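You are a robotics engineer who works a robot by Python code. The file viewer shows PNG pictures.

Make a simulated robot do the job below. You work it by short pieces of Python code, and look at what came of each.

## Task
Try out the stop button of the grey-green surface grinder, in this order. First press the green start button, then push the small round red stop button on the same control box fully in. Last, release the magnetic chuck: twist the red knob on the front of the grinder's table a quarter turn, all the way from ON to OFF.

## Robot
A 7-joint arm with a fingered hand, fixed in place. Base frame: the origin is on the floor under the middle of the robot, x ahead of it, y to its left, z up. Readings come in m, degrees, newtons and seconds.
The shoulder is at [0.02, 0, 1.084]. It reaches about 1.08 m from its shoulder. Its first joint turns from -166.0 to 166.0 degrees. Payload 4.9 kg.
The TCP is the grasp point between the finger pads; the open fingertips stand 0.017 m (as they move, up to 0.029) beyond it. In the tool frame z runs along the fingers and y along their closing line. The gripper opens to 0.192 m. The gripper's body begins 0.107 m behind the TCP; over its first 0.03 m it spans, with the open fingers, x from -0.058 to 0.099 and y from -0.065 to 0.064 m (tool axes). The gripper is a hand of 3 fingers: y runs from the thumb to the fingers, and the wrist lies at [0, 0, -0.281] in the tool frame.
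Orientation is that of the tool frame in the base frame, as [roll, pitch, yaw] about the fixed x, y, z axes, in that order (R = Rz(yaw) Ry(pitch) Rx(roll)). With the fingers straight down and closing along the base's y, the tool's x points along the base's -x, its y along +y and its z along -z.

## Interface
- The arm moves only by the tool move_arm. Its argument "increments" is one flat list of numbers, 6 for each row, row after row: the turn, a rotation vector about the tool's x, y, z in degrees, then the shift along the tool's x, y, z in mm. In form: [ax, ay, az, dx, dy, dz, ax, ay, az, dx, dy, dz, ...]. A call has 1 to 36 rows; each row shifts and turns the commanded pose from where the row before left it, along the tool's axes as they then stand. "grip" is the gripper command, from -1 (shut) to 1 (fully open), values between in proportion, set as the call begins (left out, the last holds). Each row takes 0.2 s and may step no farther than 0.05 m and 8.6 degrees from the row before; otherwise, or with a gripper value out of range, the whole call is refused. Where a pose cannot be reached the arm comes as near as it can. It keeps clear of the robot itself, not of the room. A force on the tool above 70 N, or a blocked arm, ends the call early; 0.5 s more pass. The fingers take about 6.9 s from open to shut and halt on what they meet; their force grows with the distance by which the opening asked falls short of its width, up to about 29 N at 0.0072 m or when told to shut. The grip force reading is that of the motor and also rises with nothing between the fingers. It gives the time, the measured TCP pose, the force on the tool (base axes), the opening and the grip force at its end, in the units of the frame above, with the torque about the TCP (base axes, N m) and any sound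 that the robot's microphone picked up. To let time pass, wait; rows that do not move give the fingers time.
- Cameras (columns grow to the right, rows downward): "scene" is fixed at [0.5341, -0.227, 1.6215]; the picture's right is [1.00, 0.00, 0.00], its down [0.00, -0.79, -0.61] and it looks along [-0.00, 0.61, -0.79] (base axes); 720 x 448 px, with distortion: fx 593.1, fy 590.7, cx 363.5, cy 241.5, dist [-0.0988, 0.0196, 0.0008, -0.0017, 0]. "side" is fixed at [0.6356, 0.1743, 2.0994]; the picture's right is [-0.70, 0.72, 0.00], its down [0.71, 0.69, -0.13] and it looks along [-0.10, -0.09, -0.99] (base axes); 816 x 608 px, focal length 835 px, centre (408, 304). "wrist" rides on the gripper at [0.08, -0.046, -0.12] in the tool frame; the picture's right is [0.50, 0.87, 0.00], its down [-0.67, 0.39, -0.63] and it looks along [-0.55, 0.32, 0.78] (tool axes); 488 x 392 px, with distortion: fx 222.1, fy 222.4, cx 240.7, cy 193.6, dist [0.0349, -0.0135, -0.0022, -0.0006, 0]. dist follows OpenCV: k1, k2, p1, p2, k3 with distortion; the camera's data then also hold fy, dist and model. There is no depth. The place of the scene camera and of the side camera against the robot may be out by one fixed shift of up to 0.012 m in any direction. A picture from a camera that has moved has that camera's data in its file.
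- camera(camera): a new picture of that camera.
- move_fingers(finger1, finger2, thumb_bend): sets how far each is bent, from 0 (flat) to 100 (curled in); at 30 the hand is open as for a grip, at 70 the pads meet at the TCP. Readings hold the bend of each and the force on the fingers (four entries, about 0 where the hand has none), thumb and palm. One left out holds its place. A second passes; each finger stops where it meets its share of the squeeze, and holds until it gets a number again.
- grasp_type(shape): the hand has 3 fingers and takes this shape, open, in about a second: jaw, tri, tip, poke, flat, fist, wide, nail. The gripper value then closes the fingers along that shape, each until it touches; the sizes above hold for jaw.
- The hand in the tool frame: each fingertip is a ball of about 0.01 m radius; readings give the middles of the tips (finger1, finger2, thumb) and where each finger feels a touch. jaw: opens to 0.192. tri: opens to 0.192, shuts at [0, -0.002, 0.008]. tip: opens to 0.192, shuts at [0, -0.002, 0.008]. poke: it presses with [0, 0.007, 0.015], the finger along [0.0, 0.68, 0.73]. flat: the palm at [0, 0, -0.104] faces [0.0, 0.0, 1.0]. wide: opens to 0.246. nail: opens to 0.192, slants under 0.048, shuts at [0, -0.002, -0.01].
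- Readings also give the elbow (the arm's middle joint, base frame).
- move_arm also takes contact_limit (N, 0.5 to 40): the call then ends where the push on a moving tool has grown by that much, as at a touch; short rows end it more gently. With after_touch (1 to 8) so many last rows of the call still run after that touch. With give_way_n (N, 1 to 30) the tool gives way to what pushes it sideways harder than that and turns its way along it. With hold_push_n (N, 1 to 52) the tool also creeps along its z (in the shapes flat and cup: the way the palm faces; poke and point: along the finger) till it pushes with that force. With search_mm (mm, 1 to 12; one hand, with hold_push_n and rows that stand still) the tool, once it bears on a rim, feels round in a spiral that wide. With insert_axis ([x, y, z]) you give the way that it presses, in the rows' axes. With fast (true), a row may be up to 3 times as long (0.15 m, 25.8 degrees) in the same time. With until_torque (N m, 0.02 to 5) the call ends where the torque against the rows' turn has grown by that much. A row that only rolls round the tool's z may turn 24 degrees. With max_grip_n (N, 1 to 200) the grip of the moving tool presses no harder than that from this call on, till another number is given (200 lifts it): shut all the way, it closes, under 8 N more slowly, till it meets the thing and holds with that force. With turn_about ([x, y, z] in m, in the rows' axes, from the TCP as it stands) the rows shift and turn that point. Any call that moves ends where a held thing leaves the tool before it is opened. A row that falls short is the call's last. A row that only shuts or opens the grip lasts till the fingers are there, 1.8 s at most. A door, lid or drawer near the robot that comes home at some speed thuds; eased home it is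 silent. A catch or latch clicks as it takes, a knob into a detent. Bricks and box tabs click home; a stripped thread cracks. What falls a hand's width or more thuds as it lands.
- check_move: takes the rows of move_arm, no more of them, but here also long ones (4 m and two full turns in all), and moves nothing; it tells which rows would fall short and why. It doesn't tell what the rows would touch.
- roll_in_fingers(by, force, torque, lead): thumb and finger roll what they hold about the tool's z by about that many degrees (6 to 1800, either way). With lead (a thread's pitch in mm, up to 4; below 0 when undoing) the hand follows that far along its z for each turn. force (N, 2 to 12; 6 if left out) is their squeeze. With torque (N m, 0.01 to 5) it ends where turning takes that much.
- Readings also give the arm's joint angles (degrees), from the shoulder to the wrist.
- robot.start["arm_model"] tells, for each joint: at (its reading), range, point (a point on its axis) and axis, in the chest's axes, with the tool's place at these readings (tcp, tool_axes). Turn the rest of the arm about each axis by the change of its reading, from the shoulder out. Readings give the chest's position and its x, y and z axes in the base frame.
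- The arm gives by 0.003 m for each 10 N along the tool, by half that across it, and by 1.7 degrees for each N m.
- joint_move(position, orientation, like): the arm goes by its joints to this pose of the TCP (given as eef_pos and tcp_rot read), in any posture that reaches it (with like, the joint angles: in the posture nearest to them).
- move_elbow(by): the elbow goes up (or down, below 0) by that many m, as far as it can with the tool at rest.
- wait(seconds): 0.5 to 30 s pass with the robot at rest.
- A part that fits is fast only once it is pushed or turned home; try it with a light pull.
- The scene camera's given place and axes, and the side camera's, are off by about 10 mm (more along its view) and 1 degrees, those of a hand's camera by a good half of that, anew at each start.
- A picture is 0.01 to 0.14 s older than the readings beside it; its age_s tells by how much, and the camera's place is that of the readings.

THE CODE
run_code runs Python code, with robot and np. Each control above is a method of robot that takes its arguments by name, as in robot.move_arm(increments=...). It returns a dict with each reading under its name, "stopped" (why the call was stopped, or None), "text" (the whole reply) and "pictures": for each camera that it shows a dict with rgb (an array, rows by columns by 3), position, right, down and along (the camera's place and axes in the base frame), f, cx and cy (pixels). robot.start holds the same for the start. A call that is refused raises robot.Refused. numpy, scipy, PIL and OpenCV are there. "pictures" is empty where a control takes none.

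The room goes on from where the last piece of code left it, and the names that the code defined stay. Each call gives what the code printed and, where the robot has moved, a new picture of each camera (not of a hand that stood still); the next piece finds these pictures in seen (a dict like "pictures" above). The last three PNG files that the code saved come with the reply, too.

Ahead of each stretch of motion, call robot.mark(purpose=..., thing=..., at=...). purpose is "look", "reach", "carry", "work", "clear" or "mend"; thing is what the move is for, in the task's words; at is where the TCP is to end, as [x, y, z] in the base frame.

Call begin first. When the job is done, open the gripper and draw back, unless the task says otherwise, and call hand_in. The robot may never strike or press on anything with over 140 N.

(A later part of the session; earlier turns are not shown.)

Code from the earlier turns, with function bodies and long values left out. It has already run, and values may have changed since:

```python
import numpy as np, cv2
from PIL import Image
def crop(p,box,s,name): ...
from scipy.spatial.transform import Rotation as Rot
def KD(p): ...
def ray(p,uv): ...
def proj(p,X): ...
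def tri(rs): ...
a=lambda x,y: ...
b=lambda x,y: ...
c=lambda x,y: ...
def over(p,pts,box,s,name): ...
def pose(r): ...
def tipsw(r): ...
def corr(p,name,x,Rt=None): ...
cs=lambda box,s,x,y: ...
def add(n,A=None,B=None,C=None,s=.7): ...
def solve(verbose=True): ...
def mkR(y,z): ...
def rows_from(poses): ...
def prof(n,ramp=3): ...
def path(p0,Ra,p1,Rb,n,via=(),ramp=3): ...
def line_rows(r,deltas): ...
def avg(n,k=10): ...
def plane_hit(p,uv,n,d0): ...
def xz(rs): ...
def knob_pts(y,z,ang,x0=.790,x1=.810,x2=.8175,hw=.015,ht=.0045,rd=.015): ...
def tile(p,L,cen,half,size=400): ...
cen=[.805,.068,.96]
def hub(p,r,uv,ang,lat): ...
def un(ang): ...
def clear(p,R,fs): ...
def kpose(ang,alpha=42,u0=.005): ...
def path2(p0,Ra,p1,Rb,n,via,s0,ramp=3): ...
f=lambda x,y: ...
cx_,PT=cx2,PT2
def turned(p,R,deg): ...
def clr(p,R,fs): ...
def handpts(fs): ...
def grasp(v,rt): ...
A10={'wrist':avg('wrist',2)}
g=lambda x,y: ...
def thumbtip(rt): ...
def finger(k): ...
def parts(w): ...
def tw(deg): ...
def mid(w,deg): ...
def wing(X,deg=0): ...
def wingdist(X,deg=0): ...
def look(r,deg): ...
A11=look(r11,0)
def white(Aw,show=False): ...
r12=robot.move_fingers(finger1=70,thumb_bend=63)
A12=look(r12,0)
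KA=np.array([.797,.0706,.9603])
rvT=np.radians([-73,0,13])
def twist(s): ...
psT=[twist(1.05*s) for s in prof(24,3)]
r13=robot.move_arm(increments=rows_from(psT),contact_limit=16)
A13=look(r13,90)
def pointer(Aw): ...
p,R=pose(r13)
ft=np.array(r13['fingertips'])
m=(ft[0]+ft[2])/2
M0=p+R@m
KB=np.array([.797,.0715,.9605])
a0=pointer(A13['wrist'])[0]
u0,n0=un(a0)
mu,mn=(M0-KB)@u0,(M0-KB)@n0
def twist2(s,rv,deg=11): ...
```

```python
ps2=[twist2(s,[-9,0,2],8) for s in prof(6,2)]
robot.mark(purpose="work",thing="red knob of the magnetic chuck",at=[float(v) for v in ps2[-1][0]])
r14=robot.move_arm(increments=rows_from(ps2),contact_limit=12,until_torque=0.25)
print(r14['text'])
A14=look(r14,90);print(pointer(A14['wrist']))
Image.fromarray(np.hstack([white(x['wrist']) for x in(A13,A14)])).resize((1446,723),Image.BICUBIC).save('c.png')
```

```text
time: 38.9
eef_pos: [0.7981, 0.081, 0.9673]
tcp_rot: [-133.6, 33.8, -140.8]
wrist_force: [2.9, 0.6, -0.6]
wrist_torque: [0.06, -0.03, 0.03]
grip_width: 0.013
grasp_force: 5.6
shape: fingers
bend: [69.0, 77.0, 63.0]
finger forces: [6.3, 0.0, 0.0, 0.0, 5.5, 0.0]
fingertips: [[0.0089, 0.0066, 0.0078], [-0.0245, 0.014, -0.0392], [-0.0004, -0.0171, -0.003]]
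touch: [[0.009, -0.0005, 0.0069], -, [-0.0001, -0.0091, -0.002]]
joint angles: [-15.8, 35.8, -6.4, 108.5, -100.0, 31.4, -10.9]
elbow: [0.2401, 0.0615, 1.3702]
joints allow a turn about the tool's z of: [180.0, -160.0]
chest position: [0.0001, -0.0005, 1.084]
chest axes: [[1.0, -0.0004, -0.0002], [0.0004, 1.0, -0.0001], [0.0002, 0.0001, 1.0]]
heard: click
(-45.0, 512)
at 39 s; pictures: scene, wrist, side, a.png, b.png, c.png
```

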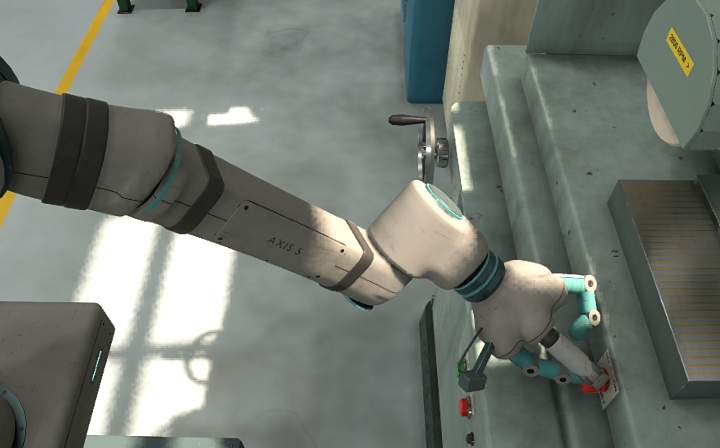

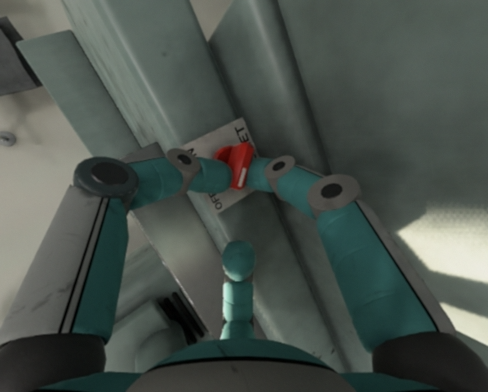

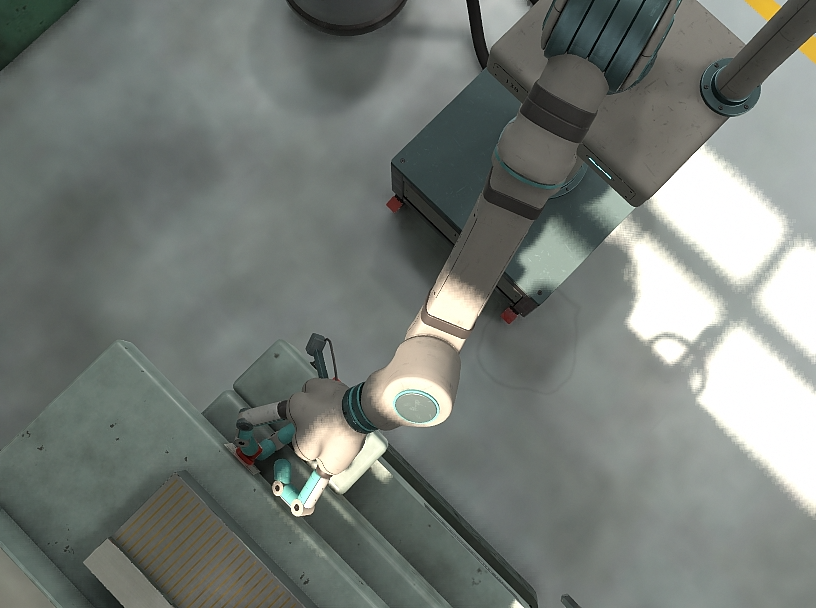

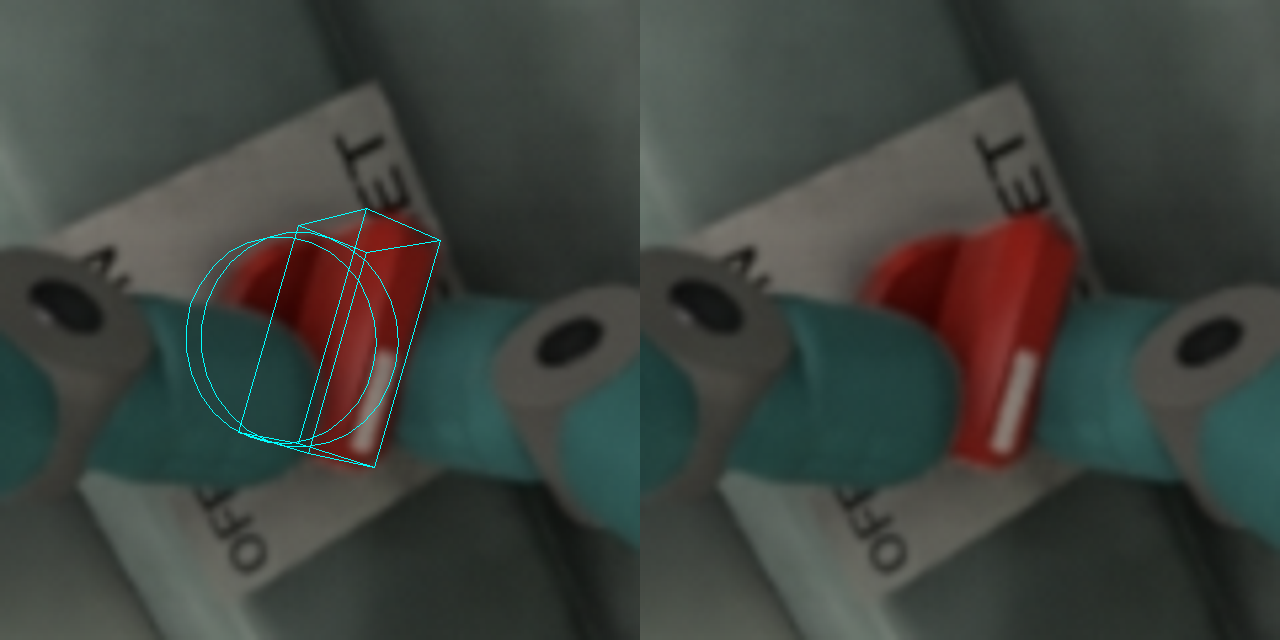

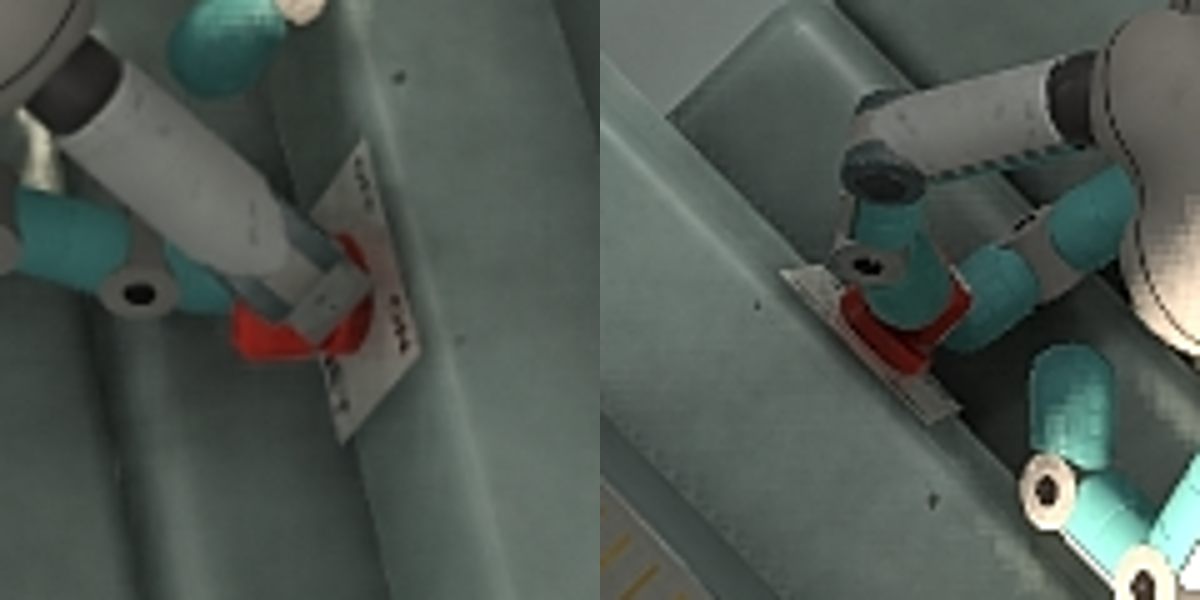

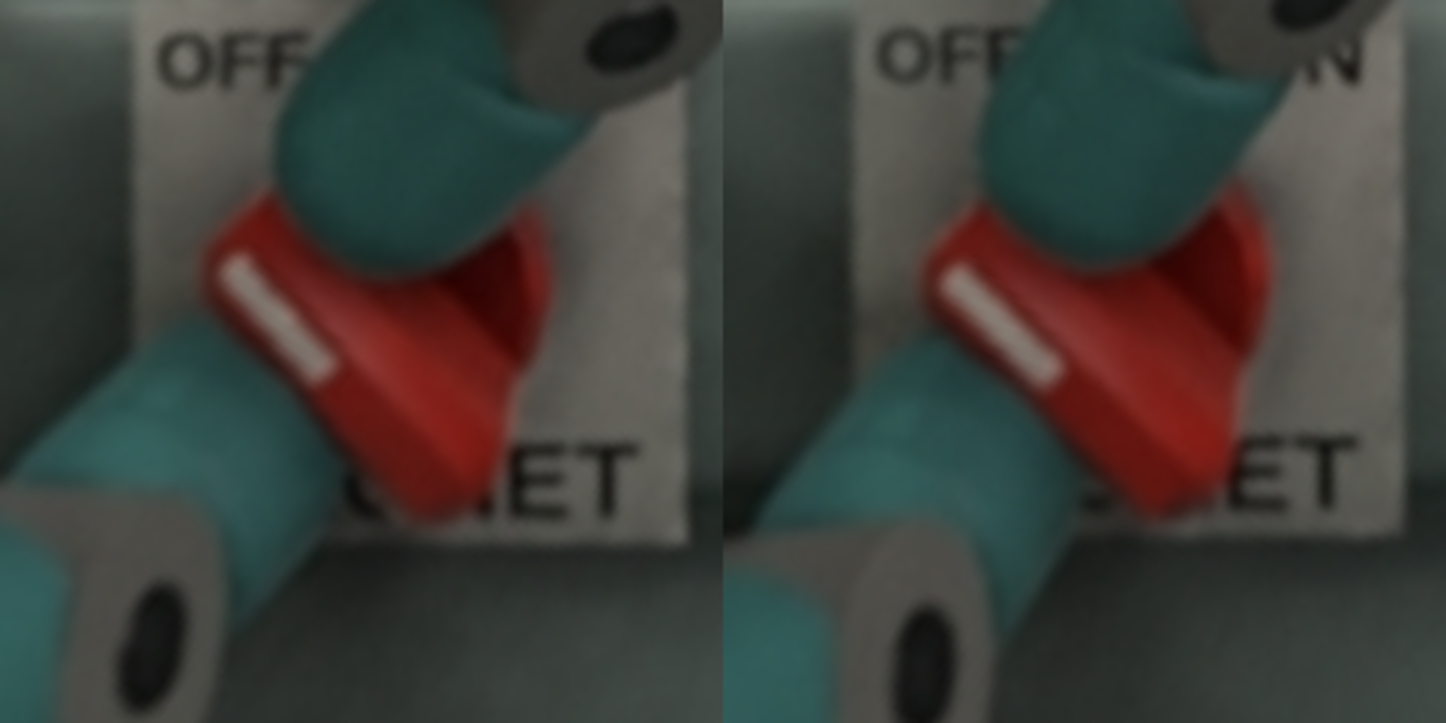

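```python
robot.mark(purpose="clear",thing="red knob of the magnetic chuck",at=[0.60,0.15,1.12])
r15=robot.move_fingers(finger1=66);print(r15['text'])
r16=robot.move_fingers(thumb_bend=59);print(r16['text'])
A16=look(r16,90);print(pointer(A16['wrist']))
p,R=pose(r16);ft=np.array(r16['fingertips'])
uu,nn=un(-45)
goal=np.array([.60,.15,1.12])
psR=path(p,R,goal,R,12,via=[p+np.array([-.07,0,0])+.05*uu],ramp=3)
for q,Q in psR[:5]: print(q,wing(q+ft[[0,2]]@Q.T,90).ravel(),clr(q,Q,[('f',np.hypot(*ft[0,:2])),'curl',('t',-ft[2,1])]).round(1))
print(robot.check_move(increments=rows_from(psR))['text'])
print(goal+np.array([[.101,.058,.02],[-.101,.058,.02],[0,-.116,.02]])@R.T)
```

```text
time: 39.9
eef_pos: [0.7984, 0.0808, 0.9687]
tcp_rot: [-133.4, 33.8, -140.9]
wrist_force: [0.8, -3.8, 1.1]
mean force: [1.73, -1.45, 0.47]
wrist_torque: [-0.01, 0.04, 0.01]
grip_width: 0.0182
grasp_force: 1.9
shape: fingers
bend: [66.0, 77.0, 63.0]
finger forces: [0.1, 0.1, 0.1, 0.1, 2.9, 0.1]
fingertips: [[0.016, 0.011, 0.0071], [-0.0245, 0.014, -0.0392], [-0.0002, -0.0163, -0.004]]
touch: [-, -, [0.0006, -0.0088, -0.0026]]
joint angles: [-15.8, 35.7, -6.4, 108.4, -99.8, 31.5, -11.1]
elbow: [0.2401, 0.0615, 1.3702]
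chest position: [0.0, -0.0006, 1.084]
chest axes: [[1.0, -0.0004, -0.0001], [0.0004, 1.0, 0.0], [0.0001, 0.0, 1.0]]
time: 40.8
eef_pos: [0.7976, 0.0824, 0.9667]
tcp_rot: [-133.5, 33.8, -140.9]
wrist_force: [0.5, 0.5, -0.8]
mean force: [0.39, -1.15, 0.52]
wrist_torque: [0.04, -0.03, -0.01]
grip_width: 0.0255
grasp_force: 0.0
shape: fingers
bend: [66.0, 77.0, 60.0]
finger forces: [0.1, 0.0, 0.0, 0.0, 0.0, 0.0]
fingertips: [[0.016, 0.0096, 0.0082], [-0.0245, 0.014, -0.0392], [-0.0001, -0.0248, -0.0031]]
joint angles: [-15.9, 35.7, -6.3, 108.4, -99.8, 31.5, -11.0]
elbow: [0.2377, 0.063, 1.3696]
chest position: [0.0, -0.0005, 1.084]
chest axes: [[1.0, -0.0004, -0.0001], [0.0004, 1.0, -0.0001], [0.0001, 0.0001, 1.0]]
(-45.1, 494)
[0.7976 0.0824 0.9667] [ 0.7923 -0.0034  0.0169  0.7983  0.0115 -0.0193] [13.1  0.1  5.9 90.4]
[0.7941 0.0842 0.9685] [ 0.7888 -0.0009  0.0169  0.7948  0.014  -0.0193] [15.   2.8  9.5 90.1]
[0.7853 0.0884 0.9733] [ 0.78    0.0055  0.0165  0.786   0.0204 -0.0197] [19.8  9.2 19.  90.2]
[0.7704 0.0951 0.9822] [ 0.7651  0.0165  0.0149  0.7711  0.0314 -0.0213] [28.6 20.8 35.8 93.2]
[0.7526 0.1025 0.9938] [ 0.7473  0.0299  0.0119  0.7534  0.0449 -0.0243] [ 40.3  37.1  55.5 101.3]
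every row is in reach
fingertips at the last pose, as now bent (base frame): [[0.594, 0.146, 1.102], [0.584, 0.185, 1.149], [0.601, 0.13, 1.138]]
[[0.5429 0.1364 1.0174]
 [0.6732 0.2422 1.1298]
 [0.6291 0.0521 1.1785]]
at 41 s; pictures: scene, wrist, side, a.png, b.png
```

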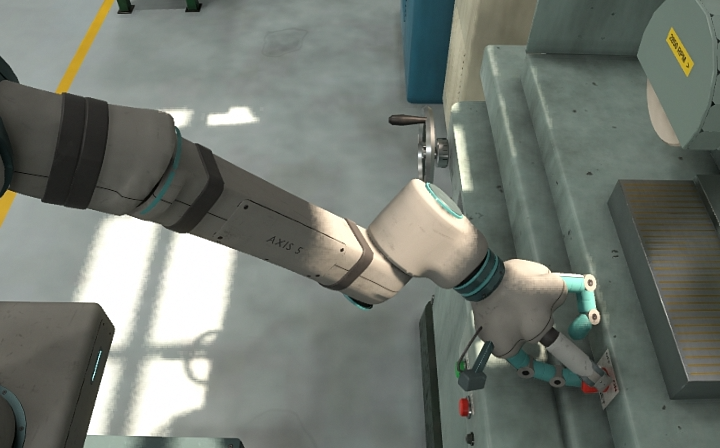

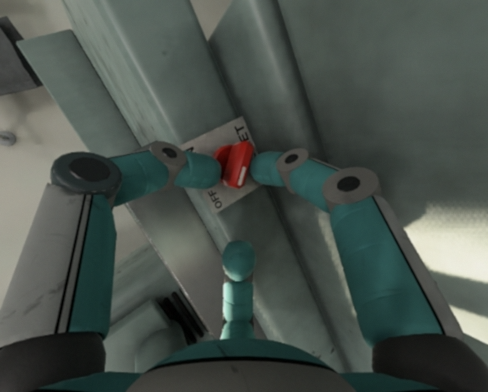

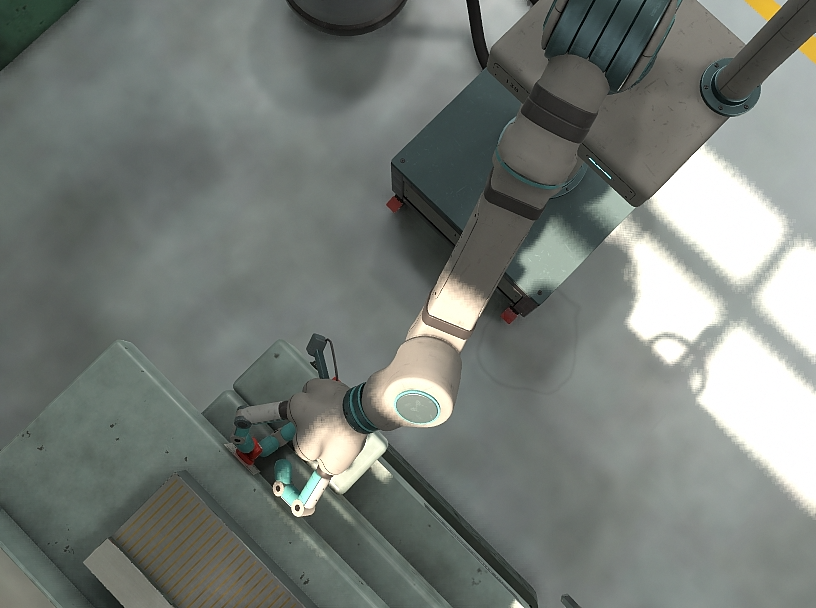

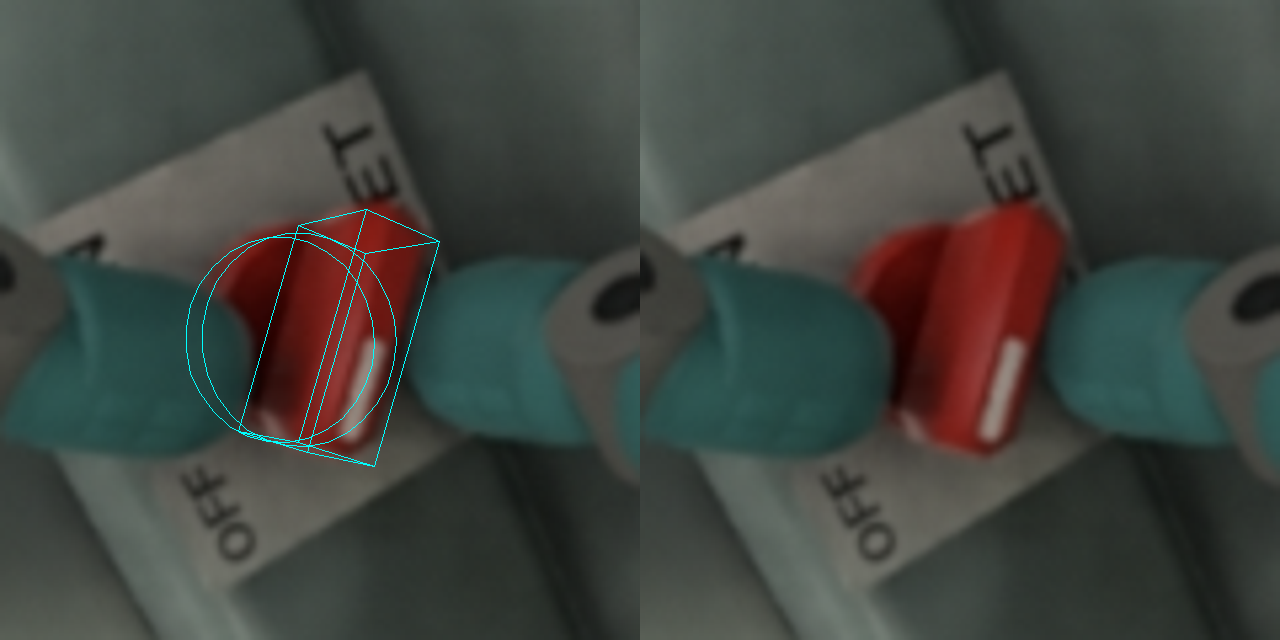

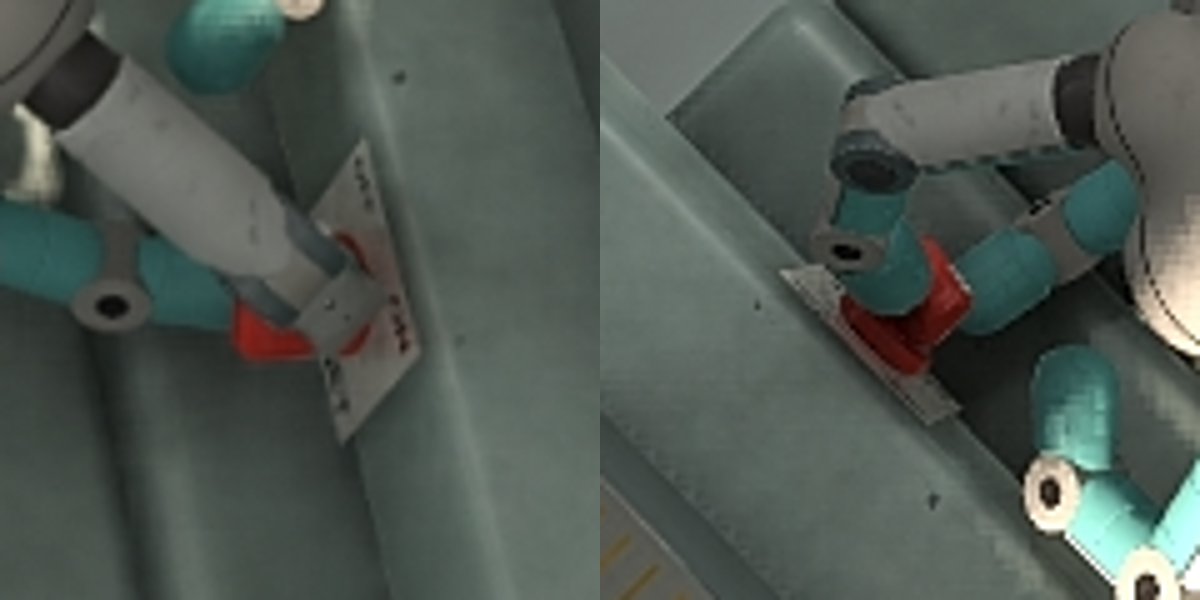

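```python
psR=path(p,R,goal,R,12,via=[p+np.array([-.08,0,0])+.04*uu+.004*nn],ramp=3)
r17=robot.move_arm(increments=rows_from(psR));print(r17['text'])
if r17['stopped'] is None:
    r18=robot.grasp_type(shape='jaw');print(r18['text'])
AF={k:avg(k,3) for k in('scene','side','wrist')}
L=knob_pts(.0694,.9612,-45,x0=.789,x1=.810,x2=.817,hw=.0145,ht=.0053,rd=.0145)
top=np.hstack([tile(corr(AF[k],k,cx_),L,cen,24) for k in AF]);bot=np.hstack([tile(corr(AF[k],k,cx_),[],cen,24) for k in AF])
Image.fromarray(np.vstack([top,bot])).save('a.png')
crop(AF['scene'],(430,290,650,448),5,'b.png')
```

```text
time: 43.6
eef_pos: [0.599, 0.1482, 1.1222]
tcp_rot: [-133.8, 33.7, -140.6]
wrist_force: [0.8, -0.3, -0.5]
wrist_torque: [0.0, 0.01, 0.02]
grip_width: 0.0247
grasp_force: 0.1
shape: fingers
bend: [66.0, 77.0, 60.0]
finger forces: [0.0, 0.0, 0.0, 0.1, 0.0, 0.0]
fingertips: [[0.0174, 0.0099, 0.0071], [-0.0245, 0.014, -0.0392], [-0.0002, -0.0246, -0.0038]]
joint angles: [-35.4, 3.6, -8.8, 131.4, -73.4, 46.4, -27.9]
elbow: [0.0491, 0.0187, 1.4488]
joints allow a turn about the tool's z of: [200.0, -140.0]
chest position: [-0.0001, -0.0005, 1.084]
chest axes: [[1.0, -0.0004, 0.0], [0.0004, 1.0, -0.0001], [0.0, 0.0001, 1.0]]
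time: 44.5
eef_pos: [0.5993, 0.1481, 1.1222]
tcp_rot: [-133.8, 33.7, -140.7]
wrist_force: [0.7, -0.2, 0.3]
wrist_torque: [0.01, 0.01, -0.01]
grip_width: 0.1827
grasp_force: 0.1
shape: jaw
bend: [31.0, 31.0, 32.0]
finger forces: [0.1, 0.0, 0.1, 0.0, 0.0, 0.1]
fingertips: [[0.0896, 0.0515, 0.0084], [-0.0903, 0.0521, 0.0075], [0.0002, -0.1048, 0.0076]]
joint angles: [-35.4, 3.6, -8.8, 131.3, -73.3, 46.5, -28.0]
elbow: [0.0491, 0.0187, 1.4488]
chest position: [-0.0001, -0.0005, 1.084]
chest axes: [[1.0, -0.0004, 0.0], [0.0004, 1.0, -0.0001], [0.0, 0.0001, 1.0]]
at 45 s; pictures: scene, wrist, side, a.png, b.png
```

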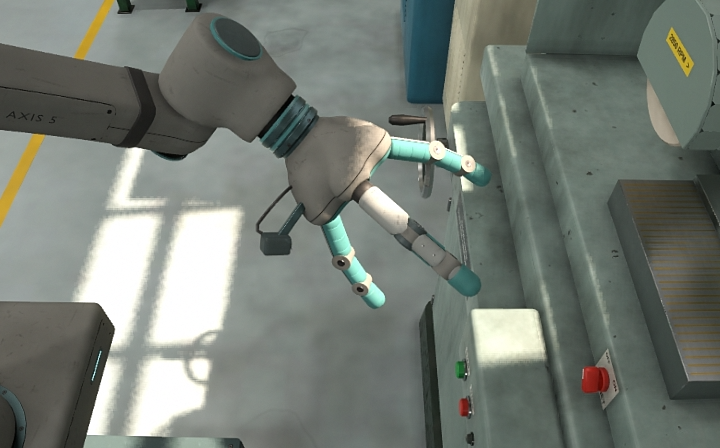

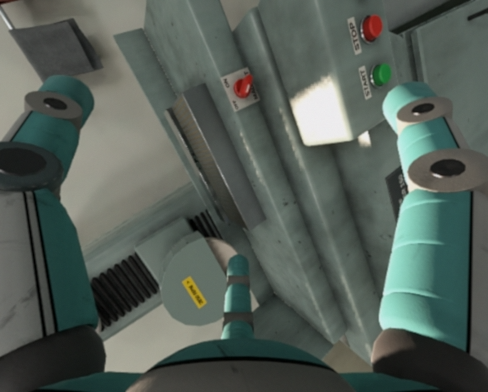

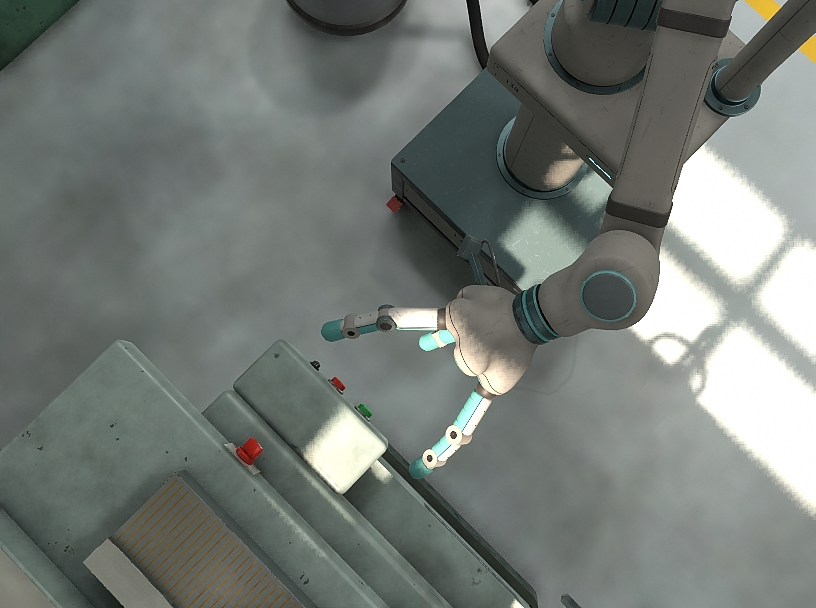

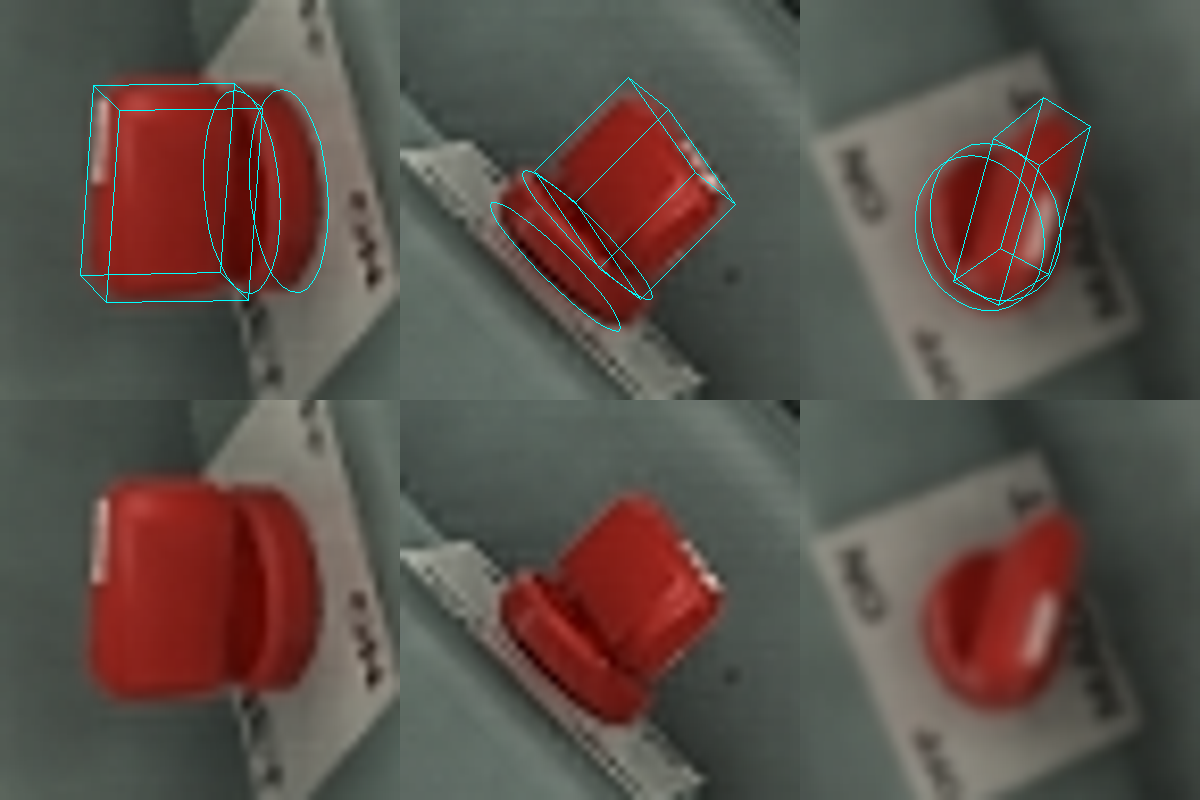

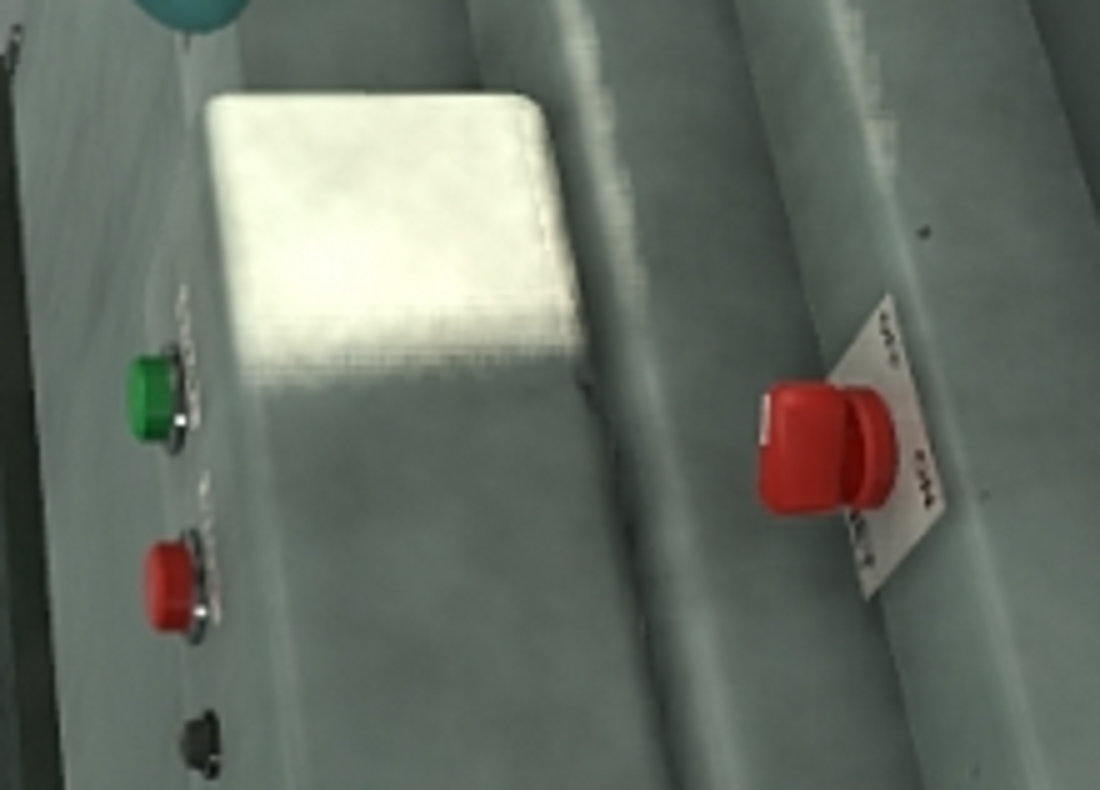

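Request:
hand_in()

```text
Handed in.
```

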